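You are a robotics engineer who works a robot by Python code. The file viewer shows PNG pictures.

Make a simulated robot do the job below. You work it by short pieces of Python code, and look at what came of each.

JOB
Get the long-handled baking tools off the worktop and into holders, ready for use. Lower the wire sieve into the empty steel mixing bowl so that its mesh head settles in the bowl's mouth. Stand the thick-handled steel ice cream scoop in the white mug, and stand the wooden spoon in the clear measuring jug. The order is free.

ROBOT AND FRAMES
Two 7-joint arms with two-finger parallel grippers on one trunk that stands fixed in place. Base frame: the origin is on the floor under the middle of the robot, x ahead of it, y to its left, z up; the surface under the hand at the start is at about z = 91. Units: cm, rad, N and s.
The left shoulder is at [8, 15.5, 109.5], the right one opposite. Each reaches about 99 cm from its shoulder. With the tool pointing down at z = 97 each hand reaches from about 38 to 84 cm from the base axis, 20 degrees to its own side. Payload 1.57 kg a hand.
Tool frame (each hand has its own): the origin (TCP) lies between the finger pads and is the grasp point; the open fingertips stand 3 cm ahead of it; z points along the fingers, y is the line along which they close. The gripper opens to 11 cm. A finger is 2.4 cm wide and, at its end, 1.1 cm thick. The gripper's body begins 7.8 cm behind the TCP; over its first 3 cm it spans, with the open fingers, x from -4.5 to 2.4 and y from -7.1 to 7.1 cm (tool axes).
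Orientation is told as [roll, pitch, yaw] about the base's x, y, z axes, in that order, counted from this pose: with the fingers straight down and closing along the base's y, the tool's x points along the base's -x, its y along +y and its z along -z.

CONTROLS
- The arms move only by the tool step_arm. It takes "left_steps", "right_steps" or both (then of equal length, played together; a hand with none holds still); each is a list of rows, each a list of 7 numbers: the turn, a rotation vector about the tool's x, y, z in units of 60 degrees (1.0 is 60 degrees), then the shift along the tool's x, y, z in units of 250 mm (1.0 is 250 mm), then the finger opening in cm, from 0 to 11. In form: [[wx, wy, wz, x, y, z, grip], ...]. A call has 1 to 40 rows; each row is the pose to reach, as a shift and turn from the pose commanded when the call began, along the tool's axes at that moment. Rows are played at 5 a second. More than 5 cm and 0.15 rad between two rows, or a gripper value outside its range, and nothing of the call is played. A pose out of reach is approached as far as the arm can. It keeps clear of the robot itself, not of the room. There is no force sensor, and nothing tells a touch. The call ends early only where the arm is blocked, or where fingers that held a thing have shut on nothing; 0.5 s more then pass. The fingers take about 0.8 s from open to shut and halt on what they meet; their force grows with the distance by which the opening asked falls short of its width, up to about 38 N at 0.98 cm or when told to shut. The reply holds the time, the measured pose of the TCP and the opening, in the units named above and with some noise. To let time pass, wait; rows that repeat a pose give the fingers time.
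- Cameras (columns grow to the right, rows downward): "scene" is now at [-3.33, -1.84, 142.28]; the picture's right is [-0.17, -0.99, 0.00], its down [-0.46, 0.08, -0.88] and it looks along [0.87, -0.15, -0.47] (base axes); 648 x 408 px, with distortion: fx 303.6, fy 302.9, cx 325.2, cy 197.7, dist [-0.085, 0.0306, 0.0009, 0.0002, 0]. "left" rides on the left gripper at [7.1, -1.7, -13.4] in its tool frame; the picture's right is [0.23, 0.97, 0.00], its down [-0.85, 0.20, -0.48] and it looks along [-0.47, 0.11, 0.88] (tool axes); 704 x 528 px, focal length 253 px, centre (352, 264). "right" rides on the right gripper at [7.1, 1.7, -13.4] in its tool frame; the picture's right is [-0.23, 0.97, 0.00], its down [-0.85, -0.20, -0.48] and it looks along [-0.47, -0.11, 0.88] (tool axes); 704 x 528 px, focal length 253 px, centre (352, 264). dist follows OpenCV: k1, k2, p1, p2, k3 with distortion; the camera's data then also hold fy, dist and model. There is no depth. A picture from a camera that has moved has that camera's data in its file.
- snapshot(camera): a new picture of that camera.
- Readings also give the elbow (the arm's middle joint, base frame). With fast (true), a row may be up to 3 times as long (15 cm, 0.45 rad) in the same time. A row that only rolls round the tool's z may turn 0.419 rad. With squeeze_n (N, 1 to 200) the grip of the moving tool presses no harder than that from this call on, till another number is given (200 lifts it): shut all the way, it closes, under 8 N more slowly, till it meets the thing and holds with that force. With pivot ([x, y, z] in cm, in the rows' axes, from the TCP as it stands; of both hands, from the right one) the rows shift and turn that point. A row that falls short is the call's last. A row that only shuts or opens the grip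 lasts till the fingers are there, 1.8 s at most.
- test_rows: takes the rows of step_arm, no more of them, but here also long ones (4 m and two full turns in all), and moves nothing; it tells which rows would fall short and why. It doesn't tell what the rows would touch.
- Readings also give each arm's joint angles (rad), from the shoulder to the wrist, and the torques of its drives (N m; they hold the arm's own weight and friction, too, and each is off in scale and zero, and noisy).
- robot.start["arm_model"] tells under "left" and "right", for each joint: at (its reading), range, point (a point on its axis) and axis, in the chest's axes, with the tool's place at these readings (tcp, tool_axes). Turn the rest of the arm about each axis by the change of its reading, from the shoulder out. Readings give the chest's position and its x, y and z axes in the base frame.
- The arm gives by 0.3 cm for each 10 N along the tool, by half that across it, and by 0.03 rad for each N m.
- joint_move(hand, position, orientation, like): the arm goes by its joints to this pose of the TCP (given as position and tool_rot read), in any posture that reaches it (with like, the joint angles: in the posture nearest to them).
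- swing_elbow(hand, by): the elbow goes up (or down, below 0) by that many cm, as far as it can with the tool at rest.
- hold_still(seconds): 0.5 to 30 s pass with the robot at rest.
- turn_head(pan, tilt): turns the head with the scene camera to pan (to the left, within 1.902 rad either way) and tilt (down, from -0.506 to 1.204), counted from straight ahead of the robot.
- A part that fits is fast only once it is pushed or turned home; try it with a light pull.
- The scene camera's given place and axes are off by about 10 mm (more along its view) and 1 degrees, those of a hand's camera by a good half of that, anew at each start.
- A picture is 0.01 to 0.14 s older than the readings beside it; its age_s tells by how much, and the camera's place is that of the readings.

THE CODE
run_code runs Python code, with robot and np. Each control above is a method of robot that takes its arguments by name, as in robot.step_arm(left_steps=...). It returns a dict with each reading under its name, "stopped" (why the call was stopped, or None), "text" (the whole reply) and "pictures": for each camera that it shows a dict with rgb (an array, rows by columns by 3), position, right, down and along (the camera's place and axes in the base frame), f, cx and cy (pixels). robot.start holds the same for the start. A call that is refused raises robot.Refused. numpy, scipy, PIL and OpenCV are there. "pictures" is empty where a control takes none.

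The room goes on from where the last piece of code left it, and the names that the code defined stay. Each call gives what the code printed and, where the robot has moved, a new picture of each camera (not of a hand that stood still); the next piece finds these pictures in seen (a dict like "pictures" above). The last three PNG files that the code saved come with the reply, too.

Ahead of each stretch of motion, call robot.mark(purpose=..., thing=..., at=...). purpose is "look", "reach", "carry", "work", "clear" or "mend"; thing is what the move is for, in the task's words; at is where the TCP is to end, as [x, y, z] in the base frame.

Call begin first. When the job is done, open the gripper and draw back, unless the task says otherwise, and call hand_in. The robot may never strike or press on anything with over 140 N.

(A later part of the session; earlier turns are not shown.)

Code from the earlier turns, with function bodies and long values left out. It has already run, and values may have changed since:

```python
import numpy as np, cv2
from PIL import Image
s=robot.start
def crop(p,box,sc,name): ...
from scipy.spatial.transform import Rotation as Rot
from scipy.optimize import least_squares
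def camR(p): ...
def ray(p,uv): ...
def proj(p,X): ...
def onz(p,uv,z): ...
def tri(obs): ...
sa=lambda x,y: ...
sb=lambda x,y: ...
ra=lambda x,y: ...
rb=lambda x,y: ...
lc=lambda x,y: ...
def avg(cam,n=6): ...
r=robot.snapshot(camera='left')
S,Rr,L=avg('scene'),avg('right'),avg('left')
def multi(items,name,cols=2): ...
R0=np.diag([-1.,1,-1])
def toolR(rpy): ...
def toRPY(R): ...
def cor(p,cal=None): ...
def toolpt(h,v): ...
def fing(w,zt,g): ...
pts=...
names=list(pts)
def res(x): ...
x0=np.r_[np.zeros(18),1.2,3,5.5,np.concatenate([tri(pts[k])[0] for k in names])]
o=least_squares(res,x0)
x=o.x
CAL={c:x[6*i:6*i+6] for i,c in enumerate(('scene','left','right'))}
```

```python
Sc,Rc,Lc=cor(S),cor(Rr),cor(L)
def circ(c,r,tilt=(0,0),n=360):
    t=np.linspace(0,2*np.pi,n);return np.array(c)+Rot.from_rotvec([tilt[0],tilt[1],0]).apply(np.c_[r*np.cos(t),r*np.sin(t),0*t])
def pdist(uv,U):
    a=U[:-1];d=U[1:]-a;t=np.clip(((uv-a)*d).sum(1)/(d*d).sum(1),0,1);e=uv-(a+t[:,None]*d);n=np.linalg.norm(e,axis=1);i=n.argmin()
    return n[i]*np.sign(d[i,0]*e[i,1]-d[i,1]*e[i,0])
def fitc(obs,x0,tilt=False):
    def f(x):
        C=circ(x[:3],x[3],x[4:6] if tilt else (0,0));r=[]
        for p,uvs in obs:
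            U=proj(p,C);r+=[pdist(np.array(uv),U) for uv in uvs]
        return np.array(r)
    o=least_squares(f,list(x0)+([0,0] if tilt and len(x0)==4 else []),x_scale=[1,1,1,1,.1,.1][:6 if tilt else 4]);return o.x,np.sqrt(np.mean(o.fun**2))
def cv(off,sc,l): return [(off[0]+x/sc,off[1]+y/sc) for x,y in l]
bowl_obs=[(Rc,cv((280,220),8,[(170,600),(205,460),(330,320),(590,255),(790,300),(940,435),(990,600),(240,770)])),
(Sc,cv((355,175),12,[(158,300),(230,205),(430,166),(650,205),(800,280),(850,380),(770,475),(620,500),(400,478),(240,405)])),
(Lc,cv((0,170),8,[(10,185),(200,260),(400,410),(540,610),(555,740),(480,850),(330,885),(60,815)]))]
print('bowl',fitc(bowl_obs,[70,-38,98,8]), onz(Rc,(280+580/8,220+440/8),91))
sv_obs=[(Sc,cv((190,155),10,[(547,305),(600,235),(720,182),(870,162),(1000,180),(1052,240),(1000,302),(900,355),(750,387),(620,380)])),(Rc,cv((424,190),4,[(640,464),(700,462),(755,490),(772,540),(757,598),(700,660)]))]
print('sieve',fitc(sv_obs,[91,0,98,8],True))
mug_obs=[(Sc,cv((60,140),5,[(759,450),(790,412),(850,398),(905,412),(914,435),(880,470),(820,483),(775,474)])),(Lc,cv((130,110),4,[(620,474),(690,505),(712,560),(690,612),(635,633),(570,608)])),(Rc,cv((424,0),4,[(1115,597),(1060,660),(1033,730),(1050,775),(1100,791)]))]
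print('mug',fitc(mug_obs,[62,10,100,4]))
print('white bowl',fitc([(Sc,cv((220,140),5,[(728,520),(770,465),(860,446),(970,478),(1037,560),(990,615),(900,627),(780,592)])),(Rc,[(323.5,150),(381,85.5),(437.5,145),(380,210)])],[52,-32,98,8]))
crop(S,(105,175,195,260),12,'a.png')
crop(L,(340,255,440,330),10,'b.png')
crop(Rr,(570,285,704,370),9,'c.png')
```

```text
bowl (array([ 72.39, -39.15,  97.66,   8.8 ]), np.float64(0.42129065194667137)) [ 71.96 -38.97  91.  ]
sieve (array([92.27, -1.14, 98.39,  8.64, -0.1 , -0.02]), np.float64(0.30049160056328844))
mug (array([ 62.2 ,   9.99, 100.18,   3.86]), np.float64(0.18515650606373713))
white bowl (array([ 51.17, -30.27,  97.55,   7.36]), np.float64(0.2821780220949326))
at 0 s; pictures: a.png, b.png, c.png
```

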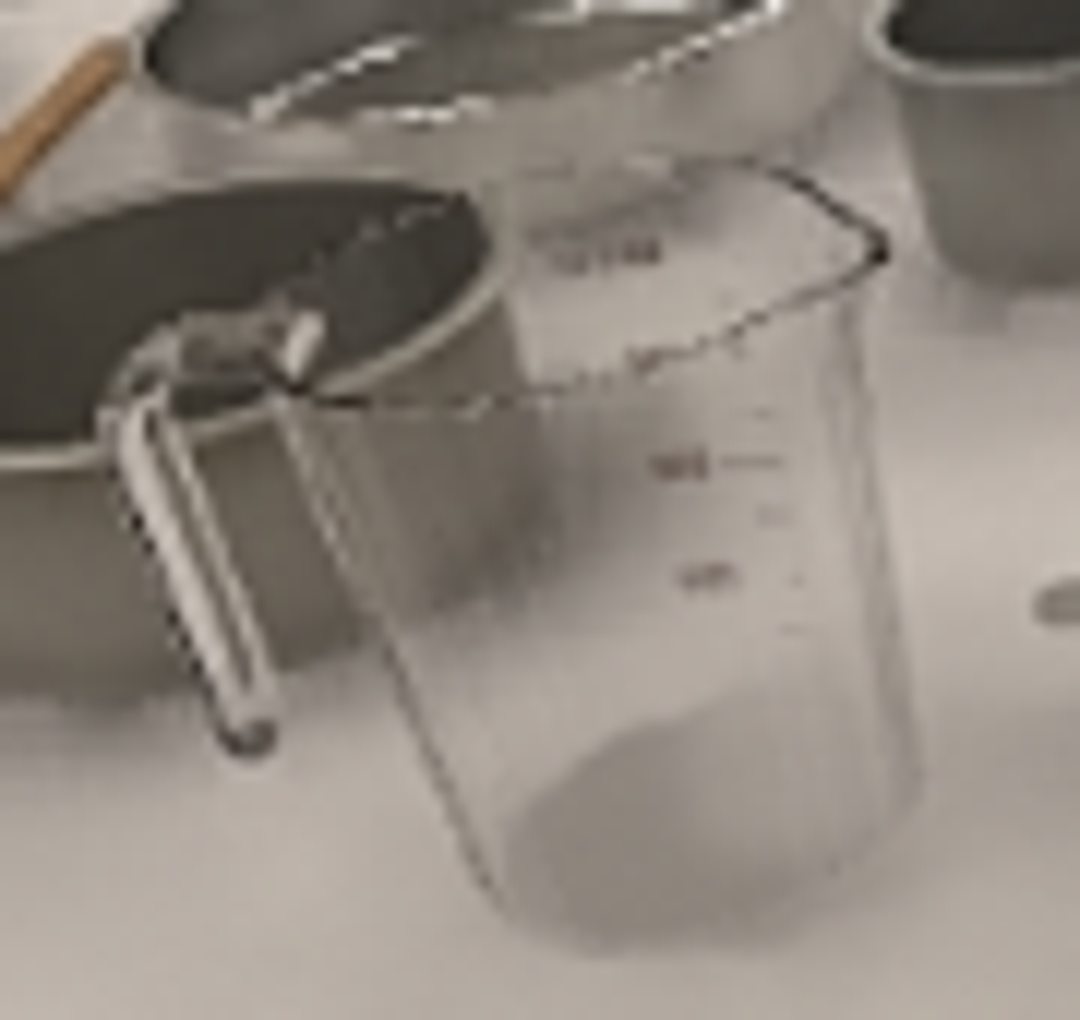

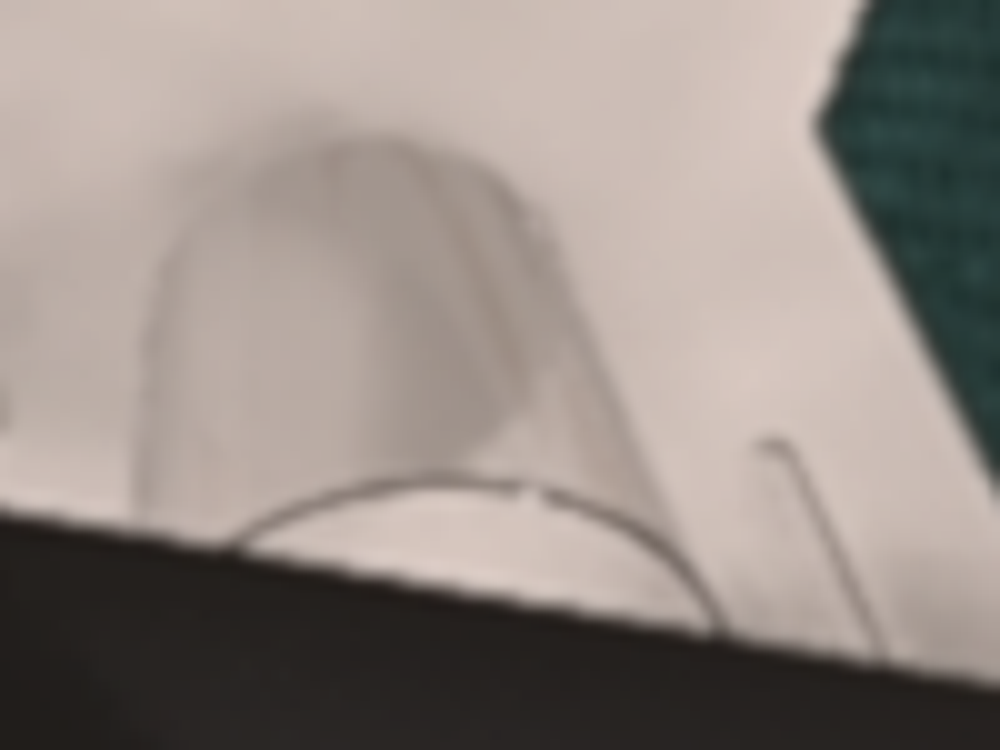

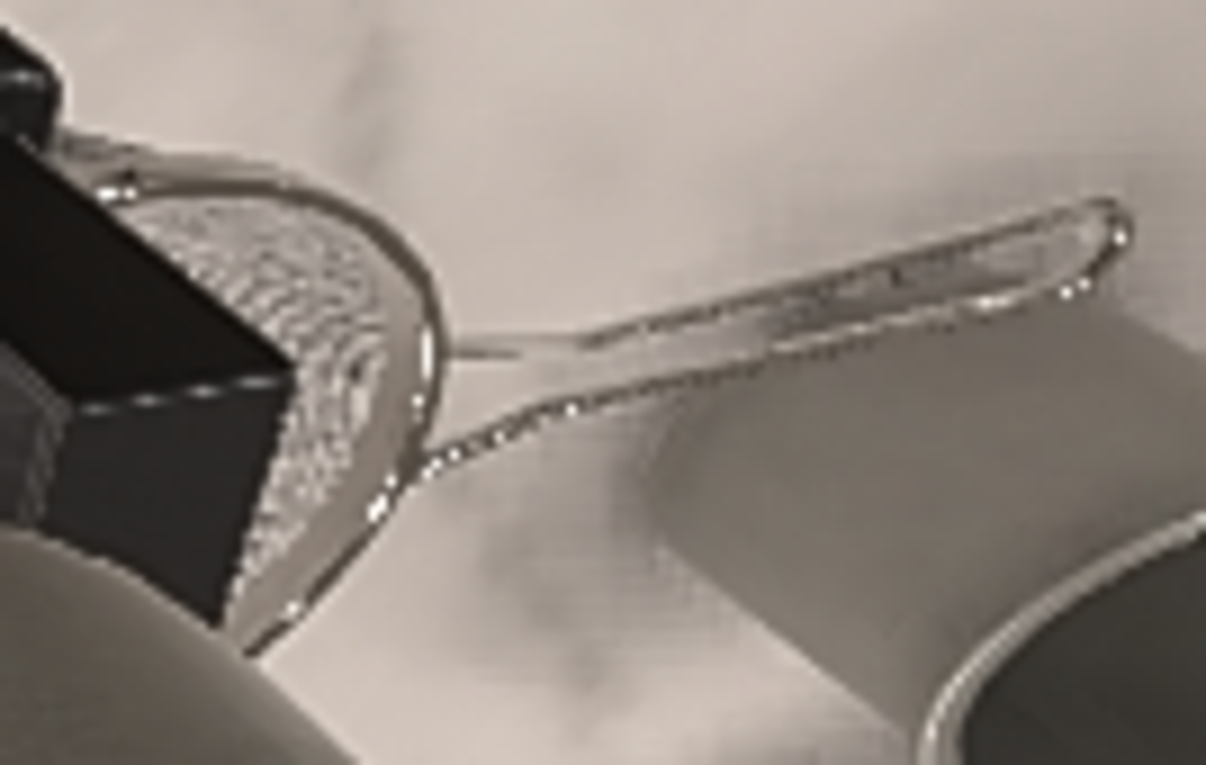

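```python
jug_obs=[(Sc,cv((105,175),12,[(285,385),(330,403),(460,408),(640,365),(370,235),(440,207),(560,172),(720,161)])),(Lc,cv((340,255),10,[(235,547),(330,497),(440,479),(560,498),(660,550),(722,625)]))]
print('jug',fitc(jug_obs,[70,31,104,5.5]))
print('spout',onz(Sc,(105+882/12,175+250/12),104.5))
def fitz(p,uvs,z):
    X=np.array([onz(p,uv,z) for uv in uvs])[:,:2]
    o=least_squares(lambda x:np.linalg.norm(X-x[:2],axis=1)-x[2],[*X.mean(0),4]);return o.x
print('jug base',fitz(Sc,cv((105,175),12,[(495,905),(560,950),(660,955),(780,925),(880,850),(918,780)]),90.8),fitz(Lc,cv((340,255),10,[(150,320),(190,220),(280,155),(380,137),(490,178),(545,250)]),90.8))
def onplane(p,uv,c,n):
    o,d=ray(p,uv);return o+d*((np.array(c)-o)@n)/(d@n)
nS=Rot.from_rotvec([-.1,-.02,0]).apply([0,0,1]);cS=np.array([92.27,-1.14,98.39])
for uv in cv((570,285),9,[(445,352),(580,343),(800,290),(1050,215),(1125,225),(420,478),(540,415),(780,350),(1040,295)]): print(onplane(Rc,uv,cS,nS))
print('grey pot',fitc([(Sc,cv((60,140),5,[(588,190),(620,160),(690,147),(742,165),(710,195),(640,209)])),(Rc,cv((424,190),4,[(1115,612),(1040,655),(1000,715),(1030,745),(1100,746)]))],[100,27,99,5]))
print('cup',fitc([(Sc,cv((60,140),5,[(808,392),(830,367),(875,357),(918,378)])),(Rc,cv((424,190),4,[(790,268),(850,190),(925,167),(966,205),(900,287),(835,304)]))],[76,10,95,3]))
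print('tin',fitz(Sc,cv((60,140),5,[(145,340),(220,270),(350,247),(430,280),(350,340),(230,370)]),99))
print('flour',fitz(Sc,cv((220,140),5,[(208,115),(260,82),(340,73),(426,105),(380,142),(290,152)]),98))
print('choc',fitz(Sc,cv((220,140),5,[(492,160),(540,122),(620,115),(730,140),(758,175),(700,212),(600,215)]),97.7), onz(Sc,sb(425,137),101))
print('scoop', [onz(Rc,rb(*u),92.9) for u in [(413,210),(528,172),(490,140),(455,240)]])
print([onz(Lc,lc(*u),91.8) for u in [(60,382),(150,425),(125,460),(260,505),(250,528)]])
print([onz(Rc,ra(*u),91.3) for u in [(330,380),(338,416),(600,306),(609,339),(950,215),(955,246)]])
print([onz(Lc,lc(*u),91.5) for u in [(790,194),(770,297)]])
```

```text
jug (array([ 72.05,  30.11, 105.18,   5.79]), np.float64(0.23652078754570752))
spout [ 73.63  23.53 104.5 ]
jug base [71.18 29.88  4.69] [72.23 30.    4.79]
[90.47  7.64 97.47]
[91.23 10.65 97.19]
[91.32 15.26 96.73]
[90.98 20.34 96.21]
[91.86 22.21 96.04]
[94.16  7.98 97.51]
[93.13 10.3  97.26]
[93.01 15.36 96.75]
[93.36 20.97 96.19]
grey pot (array([104.41,  26.78,  97.79,   5.59]), np.float64(0.3677692407630017))
cup (array([76.81, 10.58, 94.6 ,  3.25]), np.float64(0.17889331088770175))
tin [85.03 45.4   8.  ]
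flour [111.33  -7.03   8.77]
choc [ 97.54 -28.87   9.9 ] [ 96.75 -13.91 101.  ]
scoop [array([71.73, -7.62, 92.9 ]), array([71.05, -2.99, 92.9 ]), array([69.14, -4.74, 92.9 ]), array([73.7 , -5.68, 92.9 ])]
[array([ 63.11, -19.4 ,  91.8 ]), array([ 64.43, -15.36,  91.8 ]), array([ 66.63, -16.81,  91.8 ]), array([ 67.69, -10.29,  91.8 ]), array([ 69.16, -10.88,  91.8 ])]
[array([ 48.61, -11.33,  91.3 ]), array([ 49.77, -11.  ,  91.3 ]), array([48.6 , -2.57, 91.3 ]), array([49.66, -2.11, 91.3 ]), array([48.74,  8.13, 91.3 ]), array([49.67,  8.56, 91.3 ])]
[array([46.84, 13.97, 91.5 ]), array([51.53, 13.84, 91.5 ])]
at 0 s; pictures: none, as the robot has not moved
```

```python
AM=s['arm_model'];CP=np.array(s['chest position']);CA=np.array(s['chest axes']).T
def fk(h,q,allp=False):
    m=AM[h];R=np.eye(3);t=np.zeros(3);P=[]
    for i in range(7):
        a=np.array(m['axis'][i]);a/=np.linalg.norm(a);p=np.array(m['point'][i])
        P.append(CP+CA@(R@p+t))
        Ri=cv2.Rodrigues(a*(q[i]-m['at'][i]))[0]
        t=t+R@(p-Ri@p);R=R@Ri
    pos=CP+CA@(R@np.array(m['tcp'])+t);Rt=CA@R@np.array(m['tool_axes']).T
    return (pos,Rt,np.array(P)) if allp else (pos,Rt)
def ik(h,pos,R,q0,w=.02):
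    rg=np.array(AM[h]['range']);q0=np.clip(q0,rg[:,0]+.031,rg[:,1]-.031)
    def f(q):
        p,Rt=fk(h,q);return np.r_[p-pos,30*Rot.from_matrix(Rt@R.T).as_rotvec(),w*(q-q0)]
    o=least_squares(f,q0,bounds=(rg[:,0]+.03,rg[:,1]-.03));return o.x,np.linalg.norm(o.fun[:6])
Q={h:np.array(s[h+'_joint angles']) for h in('left','right')}
for h in Q: print(fk(h,Q[h]))
CUR={h:(np.array(s[h+'_position']),toolR([0,0,0])) for h in Q}
def frame(z,y):
    z=np.array(z,float);z/=np.linalg.norm(z);y=np.array(y,float);y-=z*(y@z);y/=np.linalg.norm(y);return np.c_[np.cross(y,z),y,z]
def Rx(d):return Rot.from_euler('x',d,degrees=True).as_matrix()
def Ry(d):return Rot.from_euler('y',d,degrees=True).as_matrix()
def Rz(d):return Rot.from_euler('z',d,degrees=True).as_matrix()
def row(h,p,R,g,base=None):
    p0,Rb=base or CUR[h]
    return [float(v) for v in np.r_[Rot.from_matrix(Rb.T@R).as_rotvec()/(np.pi/3),Rb.T@(np.array(p)-p0)/25,g]]
for yaw in (90,-90):
  for t in (0,10,15,20,25,30,40,60):
    R=Ry(-t)@Rz(yaw)@R0
    for back in (0,2):
        p=np.array([92.2,12.5,97])-R[:,2]*back
        q,e=ik('left',p,R,Q['left']);print(yaw,t,back,q,round(e,2))
R=Ry(-25)@Rz(90)@R0
print(robot.test_rows(left_steps=[row('left',np.array([92.2,12.5,97])-R[:,2]*1.5,R,6)]))
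```

```text
(array([ 47.5 ,  18.51, 127.92]), array([[-1.,  0.,  0.],
       [ 0.,  1., -0.],
       [-0., -0., -1.]]))
(array([ 53.43, -35.1 , 120.05]), array([[-1.,  0.,  0.],
       [ 0.,  1.,  0.],
       [-0.,  0., -1.]]))
90 0 0 [-0.08  1.34 -0.2   0.21  0.03  1.43  1.6 ] 8.22
90 0 2 [-0.09  1.32 -0.26  0.21  0.1   1.45  1.59] 8.46
90 10 0 [-0.09  1.35 -0.37  0.21  0.2   1.32  1.58] 4.94
90 10 2 [-0.1   1.32 -0.37  0.21  0.2   1.35  1.58] 4.9
90 15 0 [-0.1   1.35 -0.39  0.21  0.22  1.27  1.58] 3.3
90 15 2 [-0.1   1.33 -0.38  0.21  0.2   1.3   1.59] 3.13
90 20 0 [-0.09  1.35 -0.33  0.21  0.16  1.21  1.59] 1.68
90 20 2 [-0.1   1.33 -0.36  0.21  0.18  1.24  1.59] 1.37
90 25 0 [-0.07  1.35 -0.15  0.21 -0.04  1.15  1.62] 0.08
90 25 2 [-0.1   1.22 -0.18  0.44 -0.01  1.06  1.61] 0.0
90 30 0 [-0.14  1.16 -0.28  0.66  0.09  0.82  1.58] 0.0
90 30 2 [-0.17  1.1  -0.3   0.74  0.11  0.8   1.57] 0.0
90 40 0 [-0.24  1.06 -0.42  0.99  0.33  0.45  1.42] 0.0
90 40 2 [-0.27  1.   -0.44  1.07  0.35  0.44  1.4 ] 0.0
90 60 0 [-0.03  0.96  0.02  1.33  0.57 -0.24  0.88] 0.0
90 60 2 [-0.02  0.91  0.04  1.41  0.54 -0.27  0.9 ] 0.0
-90 0 0 [-0.05  1.34  0.08  0.21 -0.24  1.43 -1.51] 8.23
-90 0 2 [-0.05  1.31  0.1   0.21 -0.26  1.45 -1.51] 8.47
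-90 10 0 [-0.07  1.34 -0.14  0.21 -0.03  1.32 -1.53] 4.94
-90 10 2 [-0.08  1.32 -0.17  0.21  0.    1.35 -1.53] 4.91
-90 15 0 [-0.07  1.35 -0.15  0.21 -0.03  1.27 -1.53] 3.31
-90 15 2 [-0.08  1.32 -0.14  0.21 -0.03  1.3  -1.53] 3.14
-90 20 0 [-0.07  1.35 -0.14  0.21 -0.04  1.21 -1.53] 1.69
-90 20 2 [-0.08  1.32 -0.12  0.21 -0.06  1.24 -1.53] 1.37
-90 25 0 [-0.06  1.35  0.04  0.21 -0.22  1.15 -1.5 ] 0.08
-90 25 2 [-0.03  1.22  0.15  0.43 -0.35  1.07 -1.45] 0.0
-90 30 0 [ 0.    1.16  0.21  0.66 -0.47  0.85 -1.36] 0.0
-90 30 2 [ 0.01  1.09  0.23  0.74 -0.49  0.83 -1.33] 0.0
-90 40 0 [ 0.05  1.04  0.23  0.99 -0.71  0.51 -1.11] 0.0
-90 40 2 [ 0.05  0.98  0.23  1.07 -0.73  0.5  -1.08] 0.0
-90 60 0 [ 0.25  1.03  0.52  1.33 -2.28  0.43  0.24] 0.0
-90 60 2 [ 0.28  0.99  0.55  1.41 -2.31  0.46  0.27] 0.0
{'stopped': None, 'text': 'every row is in reach', 'every row is in reach': '', 'pictures': {}}
at 0 s; pictures: scene
```

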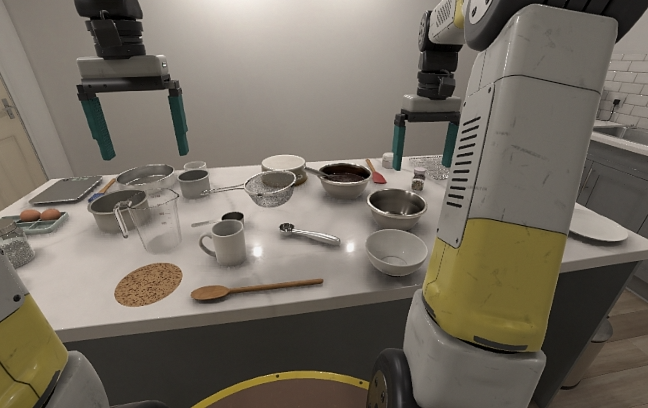

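```python
from scipy.interpolate import PchipInterpolator, CubicSpline
def hd(d): return np.array([np.cos(np.radians(d)),np.sin(np.radians(d)),0])
def ori(h,t):
    # tool x at heading h; fingers tilted by t toward heading h
    return Rz(h-180)@Ry(t)@R0
print(ori(270,30))
def plan(h,wps,g0,v=4.0,w=.125,acc=3,slow_end=None):
    p0,Rb=CUR[h];P=[p0]+[np.array(a[0],float) for a in wps];Rs=[Rb]+[a[1] for a in wps];G=[g0]+[a[2] for a in wps]
    V=[Rot.from_matrix(Rb.T@R).as_rotvec() for R in Rs]
    sp=[a[3] if len(a)>3 else 1 for a in wps]
    T=np.r_[0,np.cumsum([max(np.linalg.norm(P[i+1]-P[i])/v,Rot.from_matrix(Rs[i].T@Rs[i+1]).magnitude()/w,.05)/sp[i] for i in range(len(wps))])]
    f=PchipInterpolator(T,np.c_[P,V,G]);u=np.linspace(0,T[-1],600);X=f(u)
    rr=Rot.from_rotvec(X[:,3:6])
    spd=np.interp(u[1:],(T[:-1]+T[1:])/2,sp)
    ds=np.maximum(np.maximum(np.linalg.norm(np.diff(X[:,:3],axis=0),axis=1)/v,(rr[:-1].inv()*rr[1:]).magnitude()/w),1e-6)
    c=np.r_[0,np.cumsum(ds)];m=(c[1:]+c[:-1])/2
    vel=np.minimum(spd,np.minimum(np.sqrt(2*m/acc),np.sqrt(2*(c[-1]-m)/acc)))
    t=np.r_[0,np.cumsum(ds/vel)];n=int(np.ceil(t[-1]))
    Y=f(np.interp(np.linspace(0,t[-1],n+1)[1:],t,u))
    return [(y[:3],Rb@Rot.from_rotvec(y[3:6]).as_matrix(),float(np.clip(y[6],0,11))) for y in Y]
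GR={'left':11.,'right':11.}
def rows(h,path): return [row(h,*a) for a in path]
def check(h,path,every=3):
    print(len(path),robot.test_rows(**{h+'_steps':rows(h,path)})['text'])
    q=Q[h]
    for i,(p,R,g) in enumerate(path):
        q,e=ik(h,p,R,q,w=.1)
        if i%every==0 or i==len(path)-1:
            A=fk(h,q,True)[2];print(i,p,'q',q,'e%.1f'%e,'elb',A[3].round(),'wr',A[5].round())
LAST=None
def go(h,path,**kw):
    global LAST
    r=robot.step_arm(**{h+'_steps':rows(h,path)},**kw);LAST=r
    CUR[h]=(path[-1][0].copy(),path[-1][1].copy());GR[h]=path[-1][2];Q[h]=np.array(r[h+'_joint angles'])
    Rm=toolR(r[h+'_tool_rot'])
    print('stopped',r['stopped'],'t',r['time_s'],'pos',r[h+'_position'],'err',np.array(r[h+'_position'])-CUR[h][0],'rot err deg',np.degrees(Rot.from_matrix(Rm@CUR[h][1].T).as_rotvec()),'grip',r[h+'_gripper_width'])
    print('q',Q[h],'tau',r[h+'_joint torques'],'elbow',r[h+'_elbow'])
    return r
keys=[([65.5,-15,94],ori(240,-20),6),([63,-5,110],ori(260,15),0),([62,11,117],ori(285,55),0),([63,8,106],ori(285,42),0),([62,15,116],ori(285,42),5),([88,12.5,106],Ry(-26)@ori(270,0),5),([91.4,12.5,98.5],Ry(-26)@ori(270,0),5),([84,10,98],ori(305,40),0),([80,-10,110],ori(295,40),0),([68,-25,99],ori(285,35),0),([55,-10,108],ori(275,0),5),([49,-5,94],ori(270,-15),5),([55,20,120],ori(300,30),0),([71,30,128],ori(330,62),0),([78,27,111],ori(330,45),0)]
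check('left',[(np.array(p,float),R,g) for p,R,g in keys],1)
```

```text
[[-0.   -1.   -0.  ]
 [-0.87  0.   -0.5 ]
 [ 0.5   0.   -0.87]]
15 every row is in reach
0 [ 65.5 -15.   94. ] q [-0.82  1.03 -0.38  1.19 -0.18  1.08  1.72] e0.0 elb [ 33.  -6. 131.] wr [ 61. -22. 117.]
1 [ 63.  -5. 110.] q [-0.48  0.6  -0.27  1.36  0.28  1.23  1.55] e0.0 elb [ 31.  10. 141.] wr [ 64.   1. 133.]
2 [ 62.  11. 117.] q [-0.03  0.37 -0.33  1.68  0.98  1.29  1.15] e0.0 elb [ 26.  22. 144.] wr [ 57.  30. 131.]
3 [ 63.   8. 106.] q [-0.15  0.48 -0.35  1.75  0.89  1.04  1.14] e0.0 elb [ 29.  19. 142.] wr [ 59.  24. 124.]
4 [ 62.  15. 116.] q [-0.09  0.37 -0.42  1.59  0.76  1.29  1.27] e0.0 elb [ 26.  21. 144.] wr [ 58.  31. 134.]
5 [ 88.   12.5 106. ] q [-0.3   1.03 -0.66  0.75  0.46  1.01  1.44] e0.0 elb [ 42.  10. 128.] wr [ 77.  13. 128.]
6 [91.4 12.5 98.5] q [-0.21  1.23 -0.64  0.52  0.48  1.02  1.48] e0.0 elb [ 46.  11. 120.] wr [ 81.  13. 120.]
7 [84. 10. 98.] q [-0.08  0.98 -0.36  1.06  0.95  0.96  1.57] e0.0 elb [ 43.  17. 128.] wr [ 75.  23. 117.]
8 [ 80. -10. 110.] q [-0.39  0.89 -0.39  0.98  0.84  1.05  1.84] e0.0 elb [ 39.   8. 133.] wr [ 73.   4. 129.]
9 [ 68. -25.  99.] q [-0.64  0.89 -0.31  1.33  0.84  0.77  1.73] e0.0 elb [ 35.   0. 134.] wr [ 64. -12. 119.]
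10 [ 55. -10. 108.] q [-0.99  0.6  -0.65  1.56  0.22  1.16  1.98] e0.0 elb [ 24.   1. 143.] wr [ 55. -10. 132.]
11 [49. -5. 94.] q [-1.1   0.74 -0.69  1.9   0.1   0.85  2.01] e0.0 elb [ 23.  -4. 140.] wr [ 49. -11. 117.]
12 [ 55.  20. 120.] q [-0.62  0.15 -0.95  1.74  0.52  1.21  1.59] e0.0 elb [ 16.  20. 148.] wr [ 49.  31. 141.]
13 [ 71.  30. 128.] q [-0.21  0.36 -0.86  1.51  1.3   1.09  1.51] e0.0 elb [ 24.  21. 145.] wr [ 52.  41. 139.]
14 [ 78.  27. 111.] q [-0.21  0.69 -0.84  1.41  1.25  1.    1.57] e0.0 elb [ 35.  17. 138.] wr [ 63.  36. 128.]
at 0 s; pictures: scene
```

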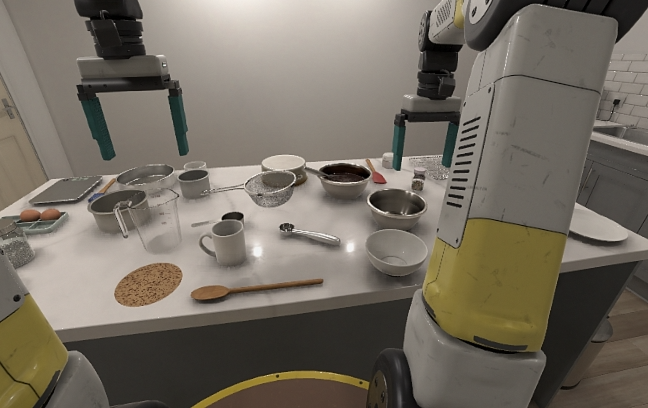

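```python
Rg=ori(240,-10)
gp=np.array([65.75,-14.9,91.9]); tcp=gp-Rg[:,2]*2.2
path=plan('left',[([61,-7,112],ori(226,-6),7),(tcp+[0,0,6.5],Rg,6)],11)
check('left',path)
robot.mark(purpose='reach',thing='ice cream scoop',at=tcp.tolist())
r=go('left',path)
```

```text
15 every row is in reach
0 [ 48.14  17.89 127.6 ] q [-0.11  0.04  0.    1.55 -0.16  1.57  0.13] e0.0 elb [ 13.  21. 148.] wr [ 48.  18. 152.]
3 [ 52.12  10.02 124.38] q [-0.22  0.16  0.05  1.53 -0.18  1.47  0.56] e0.0 elb [ 18.  19. 148.] wr [ 52.  10. 149.]
6 [ 56.85   0.83 118.67] q [-0.37  0.35  0.05  1.47 -0.22  1.36  1.03] e0.0 elb [ 24.  15. 146.] wr [ 56.  -0. 143.]
9 [ 61.26  -7.49 111.52] q [-0.51  0.59 -0.    1.34 -0.26  1.27  1.4 ] e0.0 elb [ 30.   8. 142.] wr [ 59.  -9. 136.]
12 [ 64.77 -13.84 102.96] q [-0.6   0.84 -0.06  1.18 -0.27  1.23  1.66] e0.0 elb [ 34.   2. 135.] wr [ 63. -17. 127.]
14 [ 65.56 -15.23 100.57] q [-0.62  0.91 -0.07  1.12 -0.27  1.22  1.71] e0.0 elb [ 35.   0. 133.] wr [ 63. -19. 124.]
stopped None t 4.0 pos [65.44, -15.12, 100.61] err [-0.12  0.11  0.04] rot err deg [ 0.12 -0.07  0.05] grip 6.07
q [-0.61  0.89 -0.06  1.15 -0.28  1.22  1.73] tau [-3.17, -24.39, -1.48, -7.21, -0.15, 0.0, 0.05] elbow [34.98, 0.58, 133.88]
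at 4 s; pictures: scene, left
```

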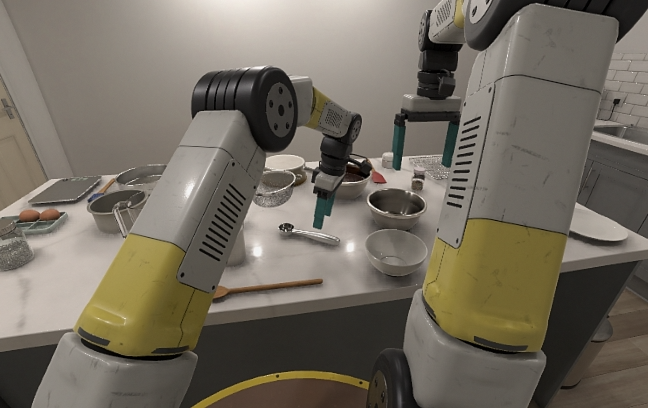

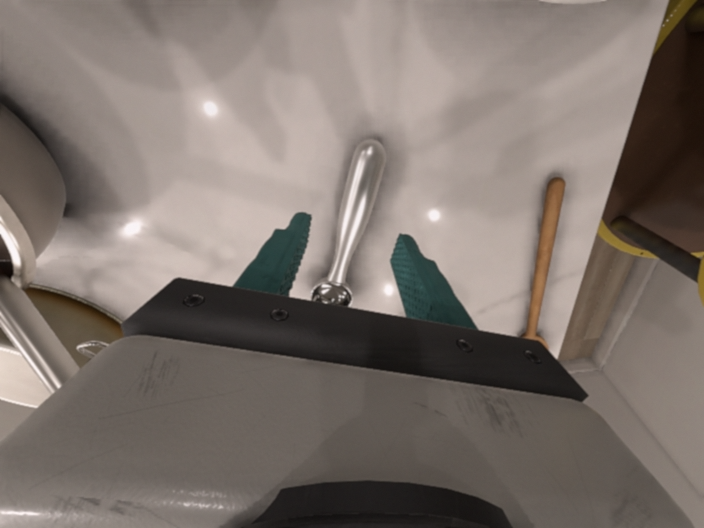

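```python
def snap(c,n=3):
    p=avg(c,n);p['cam']=c;return p
L1,R1,S1=snap('left'),snap('right'),snap('scene')
print(CUR['left'][1].T@(L1['position']-CUR['left'][0]))
multi([(L1,(290,125,410,325),5),(L1,(490,160,610,360),5)],'a.png')
crop(R1,(352,100,704,364),3,'b.png')
crop(S1,(270,180,350,255),10,'c.png')
```

```text
[  6.82  -1.48 -13.41]
at 4 s; pictures: a.png, b.png, c.png
```

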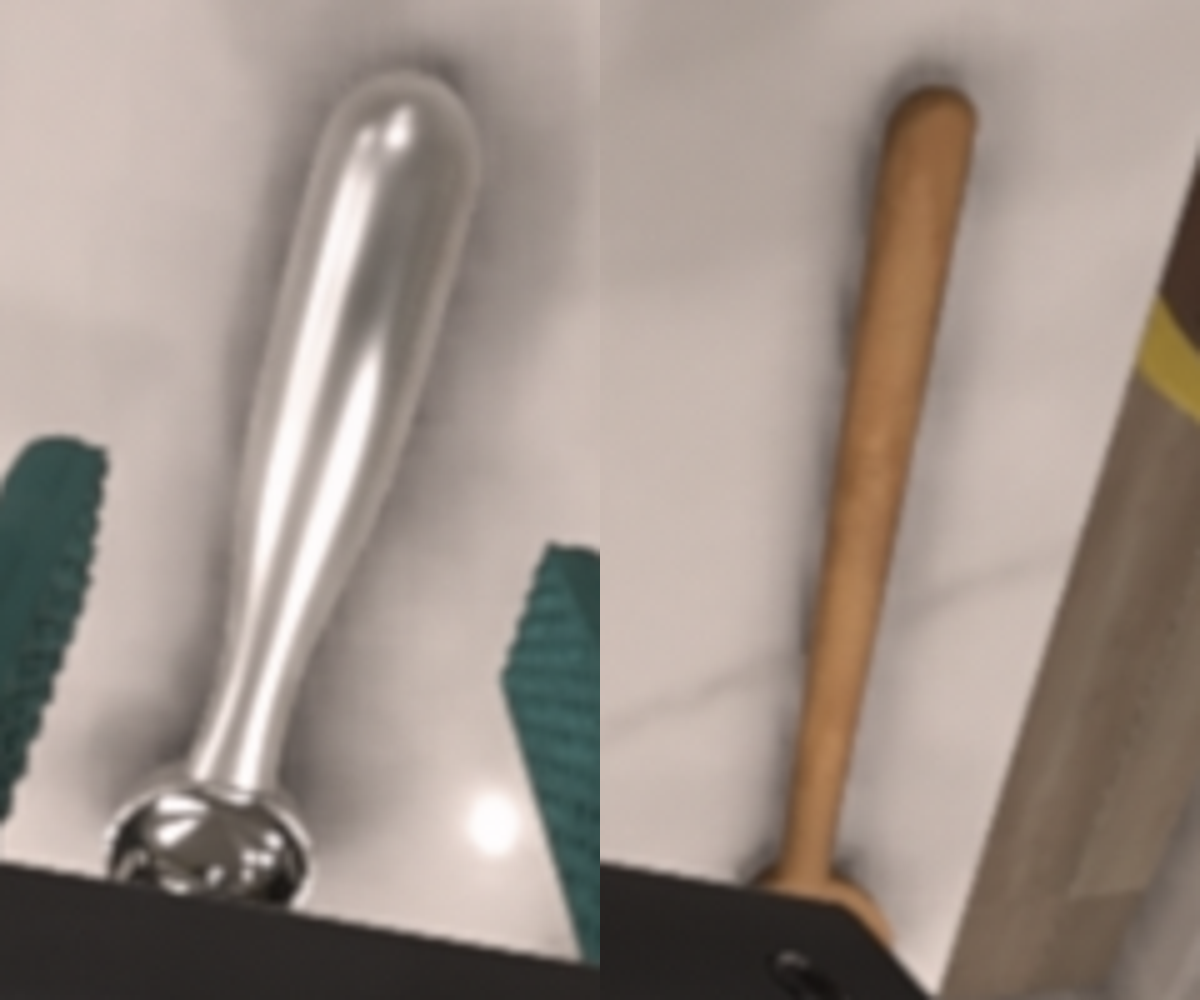

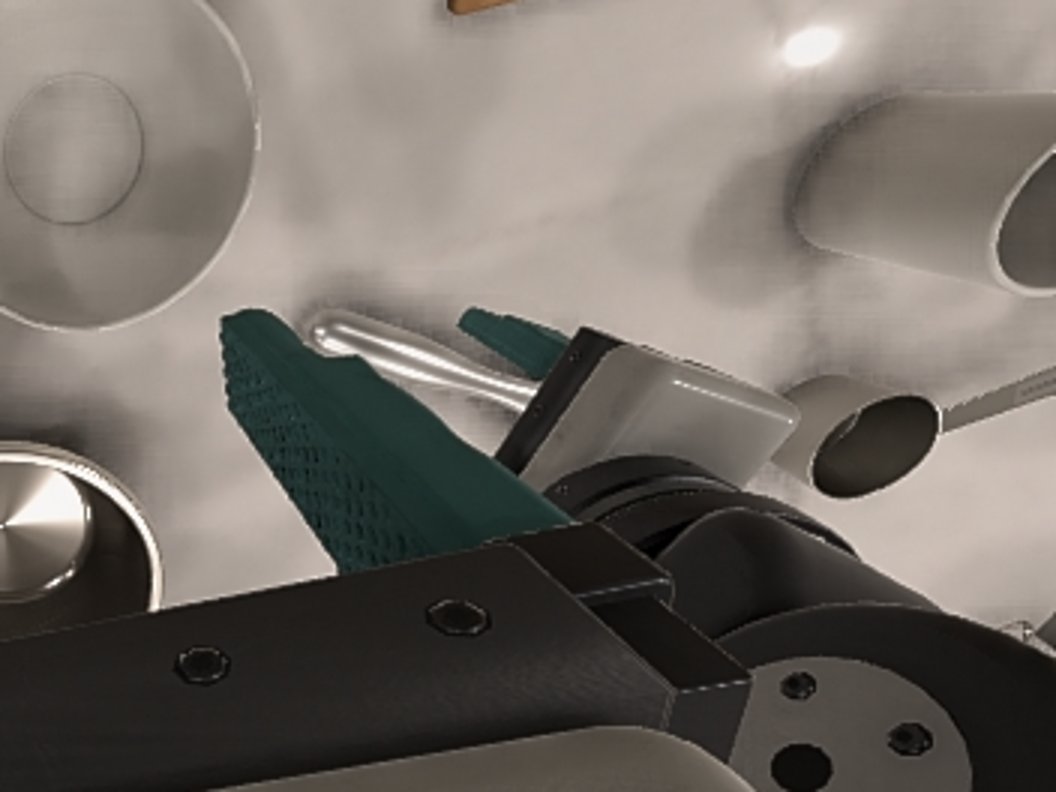

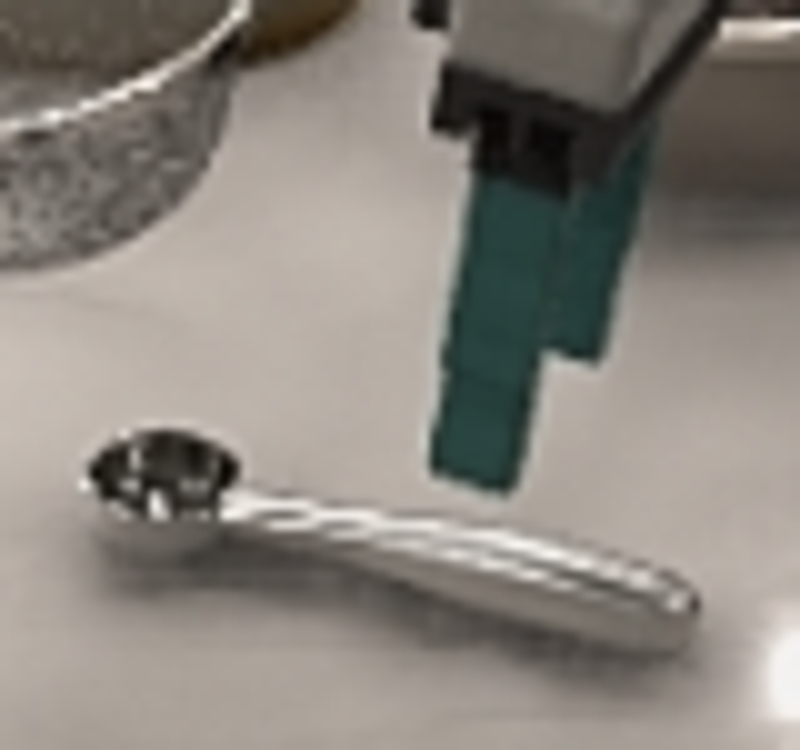

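```python
L1c=cor(L1)
la=lambda x,y:(290+x/5,125+y/5); lb=lambda x,y:(490+(x-600)/5,160+y/5)
for a,b in [((318,150),(481,180)),((275,300),(445,335)),((243,450),(392,480)),((232,600),(325,618)),((195,750),(278,765))]:
    A,B=onz(L1c,la(*a),92.0),onz(L1c,la(*b),92.0);print((A+B)/2,np.linalg.norm(A-B))
print(onz(L1c,la(415,70),92),onz(L1c,la(105,850),93),onz(L1c,la(312,880),93))
print('spoon end',tri([(cor(p),uv) for p,uv in pts['spoon end']]+[(L1c,lb(945,88))]))
print('spoon neck',tri([(cor(p),uv) for p,uv in pts['spoon neck']]+[(L1c,lb(808,880))]))
print('scoop head',tri([(cor(p),uv) for p,uv in pts['scoop head']]+[(L1c,la(208,862))]))
print('scoop end',tri([(cor(p),uv) for p,uv in pts['scoop end']]+[(L1c,la(415,70))]))
pm=np.array(r['left_position']);Rm=toolR(r['left_tool_rot'])
print((proj(cor(S1),[pm+Rm@[1.15,3.9,3],pm+Rm@[-1.15,3.9,3]])-[270,180])*10)
```

```text
[ 63.62 -17.97  92.  ] 2.5997228117222804
[ 64.89 -15.78  92.  ] 2.9336186604307315
[ 66.4  -13.34  92.  ] 2.775628406374773
[ 68.08 -10.53  92.  ] 1.8774792767404673
[70.18 -7.08 92.  ] 1.8326087138334821
[ 63.06 -19.22  92.  ] [73.52 -6.12 93.  ] [69.39 -4.   93.  ]
spoon end (array([ 49.16, -11.89,  91.27]), [array([-0.1, -0.2]), array([0.7, 0. ]), array([ 0.1, -0.4]), array([-0.2, -1.6])])
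spoon neck (array([49.2 ,  9.76, 91.58]), [array([-0.2, -0.2]), array([ 1.3, -1.2]), array([-0.3,  0.1]), array([-0.7, -0.8])])
scoop head (array([71.43, -5.14, 92.83]), [array([ 0., -0.]), array([0.7, 0.4]), array([ 0.4, -1.1])])
scoop end (array([ 63.06, -19.4 ,  91.69]), [array([-0.1, -0.1]), array([1.3, 0.1]), array([ 0.4, -0.4]), array([-0.7, -3.5])])
[[508.59 490.96]
 [428.18 461.84]]
at 4 s; pictures: none, as the robot has not moved
```

```python
Rg=ori(239,-10);gp=np.array([65.55,-14.8,92.0]);tcp=gp-Rg[:,2]*2.15
robot.mark(purpose='reach',thing='ice cream scoop',at=tcp.tolist())
path=plan('left',[(tcp,Rg,5,.7)],6)+[(tcp,Rg,0)]
r=go('left',path)
```

```text
stopped None t 6.2 pos [65.37, -15.0, 94.14] err [0.01 0.12 0.02] rot err deg [0.16 0.1  0.27] grip 2.64
q [-0.61  0.95 -0.07  1.22 -0.29  1.08  1.74] tau [-3.69, -24.68, -1.29, -6.53, -0.01, -0.11, 0.12] elbow [36.24, -0.34, 132.08]
at 6 s; pictures: scene, left
```

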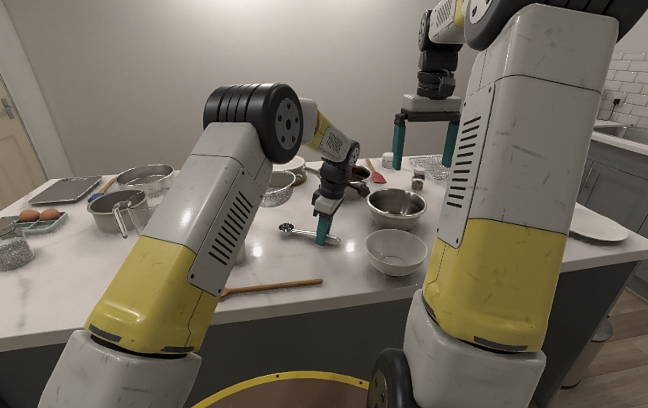

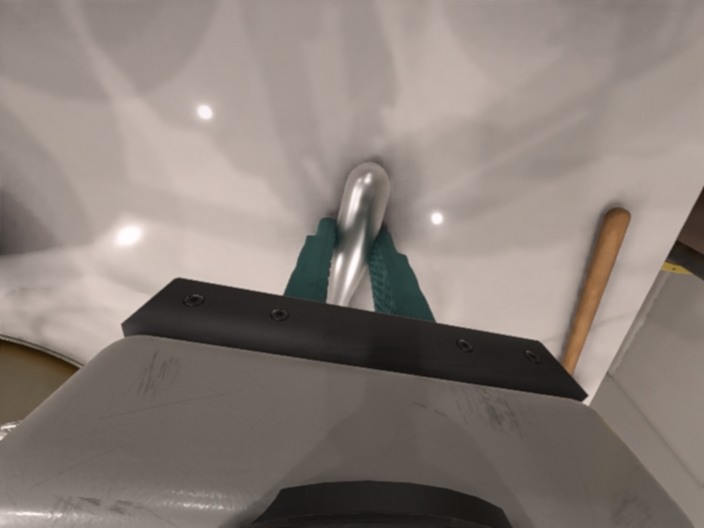

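```python
p0,Rb=CUR['left']
HEAD=Rb.T@(np.array([71.4,-5.1,92.9])-p0);END=Rb.T@(np.array([62.9,-19.3,91.9])-p0);print(HEAD,END)
MUG=np.array([62.15,10.0,100.2])
def at(pt,X,R): return np.array(X,float)-R@pt
Ra=ori(285,64)
wps=[(p0+[-.3,.6,7],ori(241,-2),0),(at(HEAD,[66,4,105.5],ori(265,36)),ori(265,36),0),(at(HEAD,MUG+[0,0,4.2],Ra),Ra,0)]
path=plan('left',wps,0,w=.11)
check('left',path)
for p,R,g in path: print(p,p+R@HEAD)
robot.mark(purpose='carry',thing='ice cream scoop',at=at(HEAD,[61.7,11.6,94],ori(285,52)).tolist())
r=go('left',path)
L2,R2,S2=snap('left'),snap('right'),snap('scene')
def ov(p,curves,box,sc,name=None):
    pc=cor(p);im=Image.fromarray(p['rgb']).crop(box);im=np.array(im.resize((int(im.width*sc),int(im.height*sc)),Image.BICUBIC))
    for C in curves:
        U=(proj(pc,C)-box[:2])*sc
        for u in U: cv2.circle(im,(int(round(u[0])),int(round(u[1]))),2 if len(U)>4 else 4,(0,255,0) if len(U)>4 else (255,0,0),-1)
    if name: Image.fromarray(im).save(name)
    return im
p,R=CUR['left']
ov(S2,[circ(MUG,3.86,n=24),[p+R@HEAD,p+R@END]],(170,130,300,280),7,'a.png')
ov(R2,[circ(MUG,3.86,n=24),[p+R@HEAD,p+R@END]],(554,100,704,300),5,'b.png');
```

```text
[-11.31  -0.02   3.23] [ 5.16 -0.05  1.34]
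18 every row is in reach
0 [ 65.32 -15.1   94.88] q [-0.6   0.95 -0.06  1.2  -0.28  1.1   1.72] e0.0 elb [ 36.  -0. 132.] wr [ 63. -18. 119.]
3 [ 65.07 -13.97 103.28] q [-0.49  0.84  0.02  1.14 -0.13  1.24  1.64] e0.0 elb [ 36.   4. 135.] wr [ 65. -13. 128.]
6 [ 65.21  -9.85 110.28] q [-0.3   0.71  0.1   1.15  0.09  1.3   1.61] e0.0 elb [ 35.  11. 138.] wr [ 67.  -3. 133.]
9 [ 65.34  -4.66 114.29] q [-0.1   0.61  0.15  1.26  0.33  1.28  1.57] e0.0 elb [ 33.  17. 140.] wr [ 67.   8. 135.]
12 [ 64.8    0.9  115.49] q [0.12 0.51 0.2  1.45 0.61 1.19 1.42] e0.0 elb [ 31.  23. 141.] wr [ 64.  19. 132.]
15 [ 63.14   6.53 115.96] q [0.34 0.42 0.23 1.69 0.92 1.14 1.18] e0.0 elb [ 27.  27. 142.] wr [ 59.  27. 128.]
17 [ 62.66   8.01 115.98] q [0.39 0.41 0.23 1.74 1.   1.14 1.11] e0.0 elb [ 26.  27. 143.] wr [ 57.  29. 127.]
[ 65.32 -15.1   94.88] [71.33 -5.08 93.51]
[ 65.22 -15.    96.84] [71.13 -4.98 95.07]
[ 65.08 -14.69  99.99] [70.76 -4.7  97.5 ]
[ 65.07 -13.97 103.28] [70.26 -4.05 99.68]
[ 65.1  -12.82 105.99] [ 69.69  -3.02 101.36]
[ 65.16 -11.41 108.3 ] [ 69.06  -1.81 102.73]
[ 65.21  -9.85 110.28] [ 68.4   -0.55 103.82]
[ 65.26  -8.18 111.95] [ 67.74   0.72 104.67]
[ 65.31  -6.44 113.3 ] [ 67.1    1.96 105.26]
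[ 65.34  -4.66 114.29] [ 66.47   3.13 105.55]
[ 65.34  -2.86 114.84] [ 65.88   4.21 105.45]
[ 65.17  -1.01 115.19] [ 65.24   5.24 105.23]
[ 64.8    0.9  115.49] [ 64.53   6.27 105.02]
[ 64.29   2.85 115.72] [ 63.82   7.29 104.84]
[ 63.68   4.84 115.88] [ 63.12   8.33 104.66]
[ 63.14   6.53 115.96] [ 62.58   9.22 104.52]
[ 62.8    7.59 115.98] [ 62.27   9.78 104.43]
[ 62.66   8.01 115.98] [ 62.15  10.   104.4 ]
stopped None t 10.7 pos [62.6, 8.01, 116.03] err [-0.06 -0.    0.05] rot err deg [ 0.2   0.13 -0.13] grip 2.64
q [0.42 0.39 0.26 1.75 0.98 1.13 1.12] tau [-2.69, -18.39, 1.48, -6.67, 1.14, 0.51, 0.11] elbow [25.3, 27.64, 142.95]
at 11 s; pictures: scene, left, a.png, b.png
```

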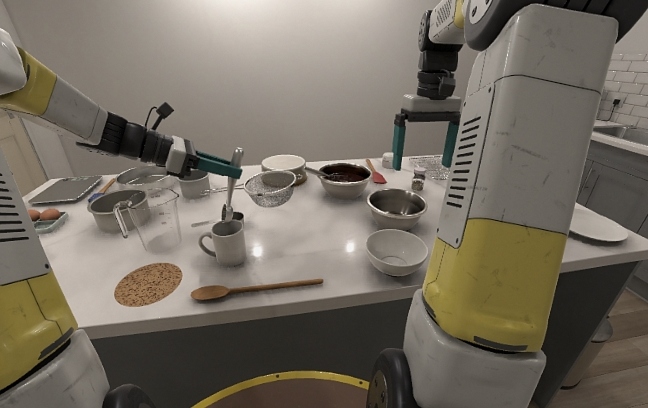

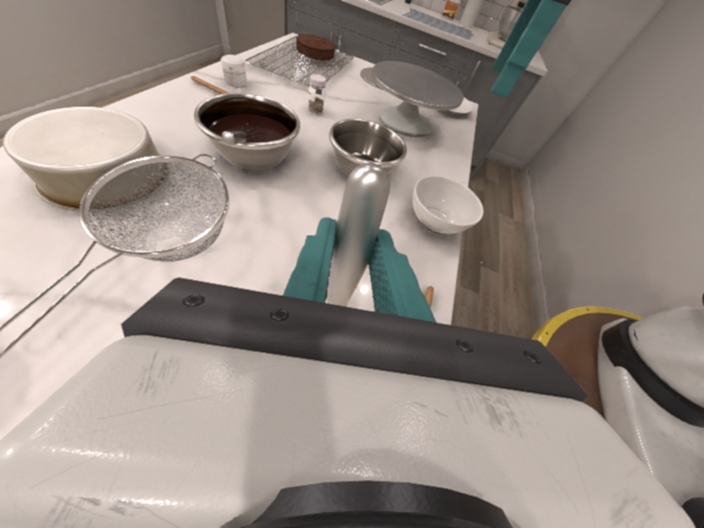

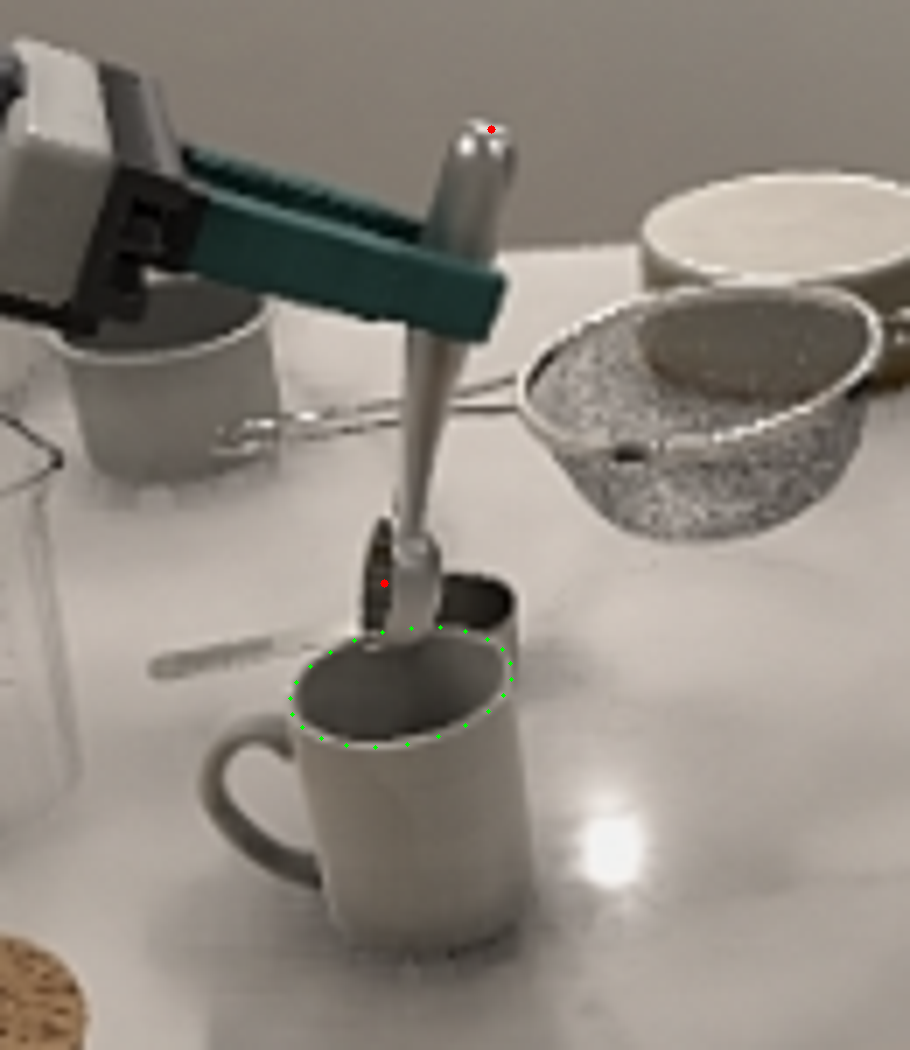

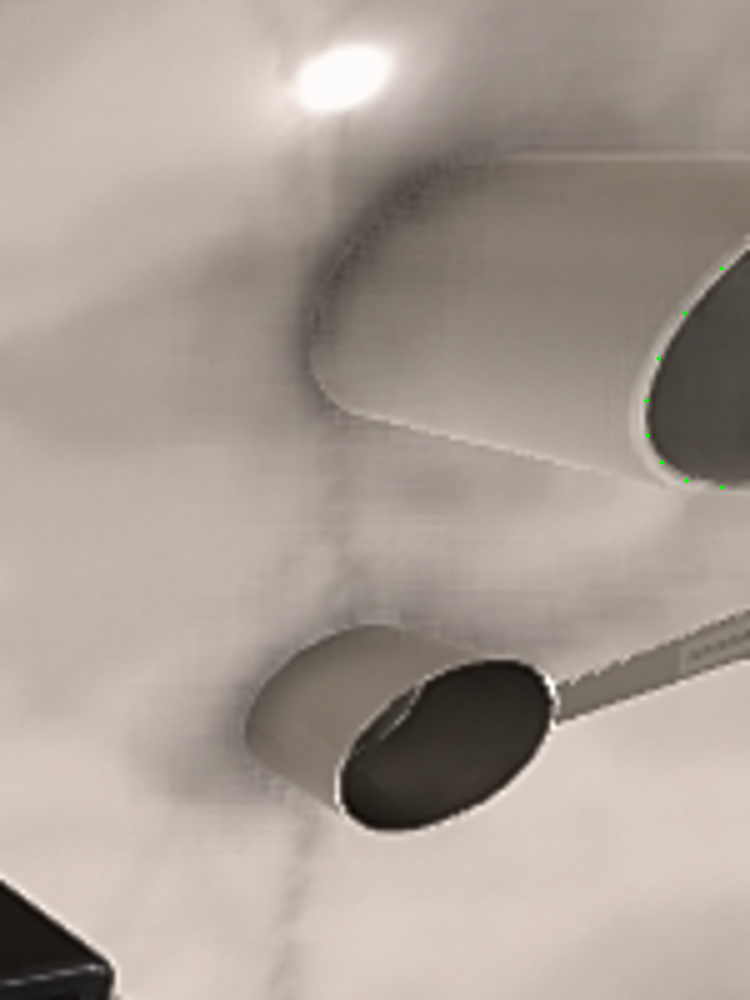

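```python
u=hd(285)
R1_=ori(285,63);R2_=ori(285,54.5)
X1=np.r_[MUG[:2],98.8]-u*1.0;X2=np.r_[MUG[:2],93.85]-u*1.9
path=plan('left',[(at(HEAD,X1,R1_),R1_,0,.5),(at(HEAD,X2,R2_),R2_,0,.3)],0)
for p,R,g in path: print(p,p+R@HEAD)
r=go('left',path)
L3,R3,S3=snap('left'),snap('right'),snap('scene')
p,R=CUR['left']
ov(S3,[circ(MUG,3.86,n=24),[p+R@HEAD,p+R@END]],(170,150,300,280),7,'a.png')
ov(R3,[circ(MUG,3.86,n=24),[p+R@HEAD,p+R@END]],(604,110,704,220),6,'b.png')
ov(L2,[circ(cS,8.64,(-.1,-.02),n=24),circ([72.39,-39.15,97.66],8.8,n=24)],(0,90,430,370),3.5,'c.png');
```

```text
[ 62.63   8.15 115.27] [ 62.11  10.14 103.69]
[ 62.54   8.46 113.47] [ 62.02  10.49 101.9 ]
[ 62.48   8.71 111.58] [ 61.93  10.82 100.02]
[ 62.46   8.78 109.87] [61.88 11.01 98.34]
[ 62.47   8.74 108.39] [61.83 11.2  96.9 ]
[ 62.49   8.65 107.13] [61.77 11.42 95.72]
[ 62.54   8.46 106.06] [61.71 11.64 94.76]
[ 62.61   8.21 105.28] [61.67 11.78 94.12]
[ 62.66   8.03 104.94] [61.66 11.84 93.85]
stopped None t 12.8 pos [62.54, 7.95, 105.05] err [-0.12 -0.08  0.11] rot err deg [ 0.1   0.13 -0.06] grip 2.64
q [0.36 0.51 0.21 1.83 0.91 0.94 1.02] tau [-2.29, -19.24, 0.77, -5.95, 0.78, 0.59, 0.07] elbow [29.03, 27.84, 140.53]
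at 13 s; pictures: scene, left, a.png, b.png, c.png
```

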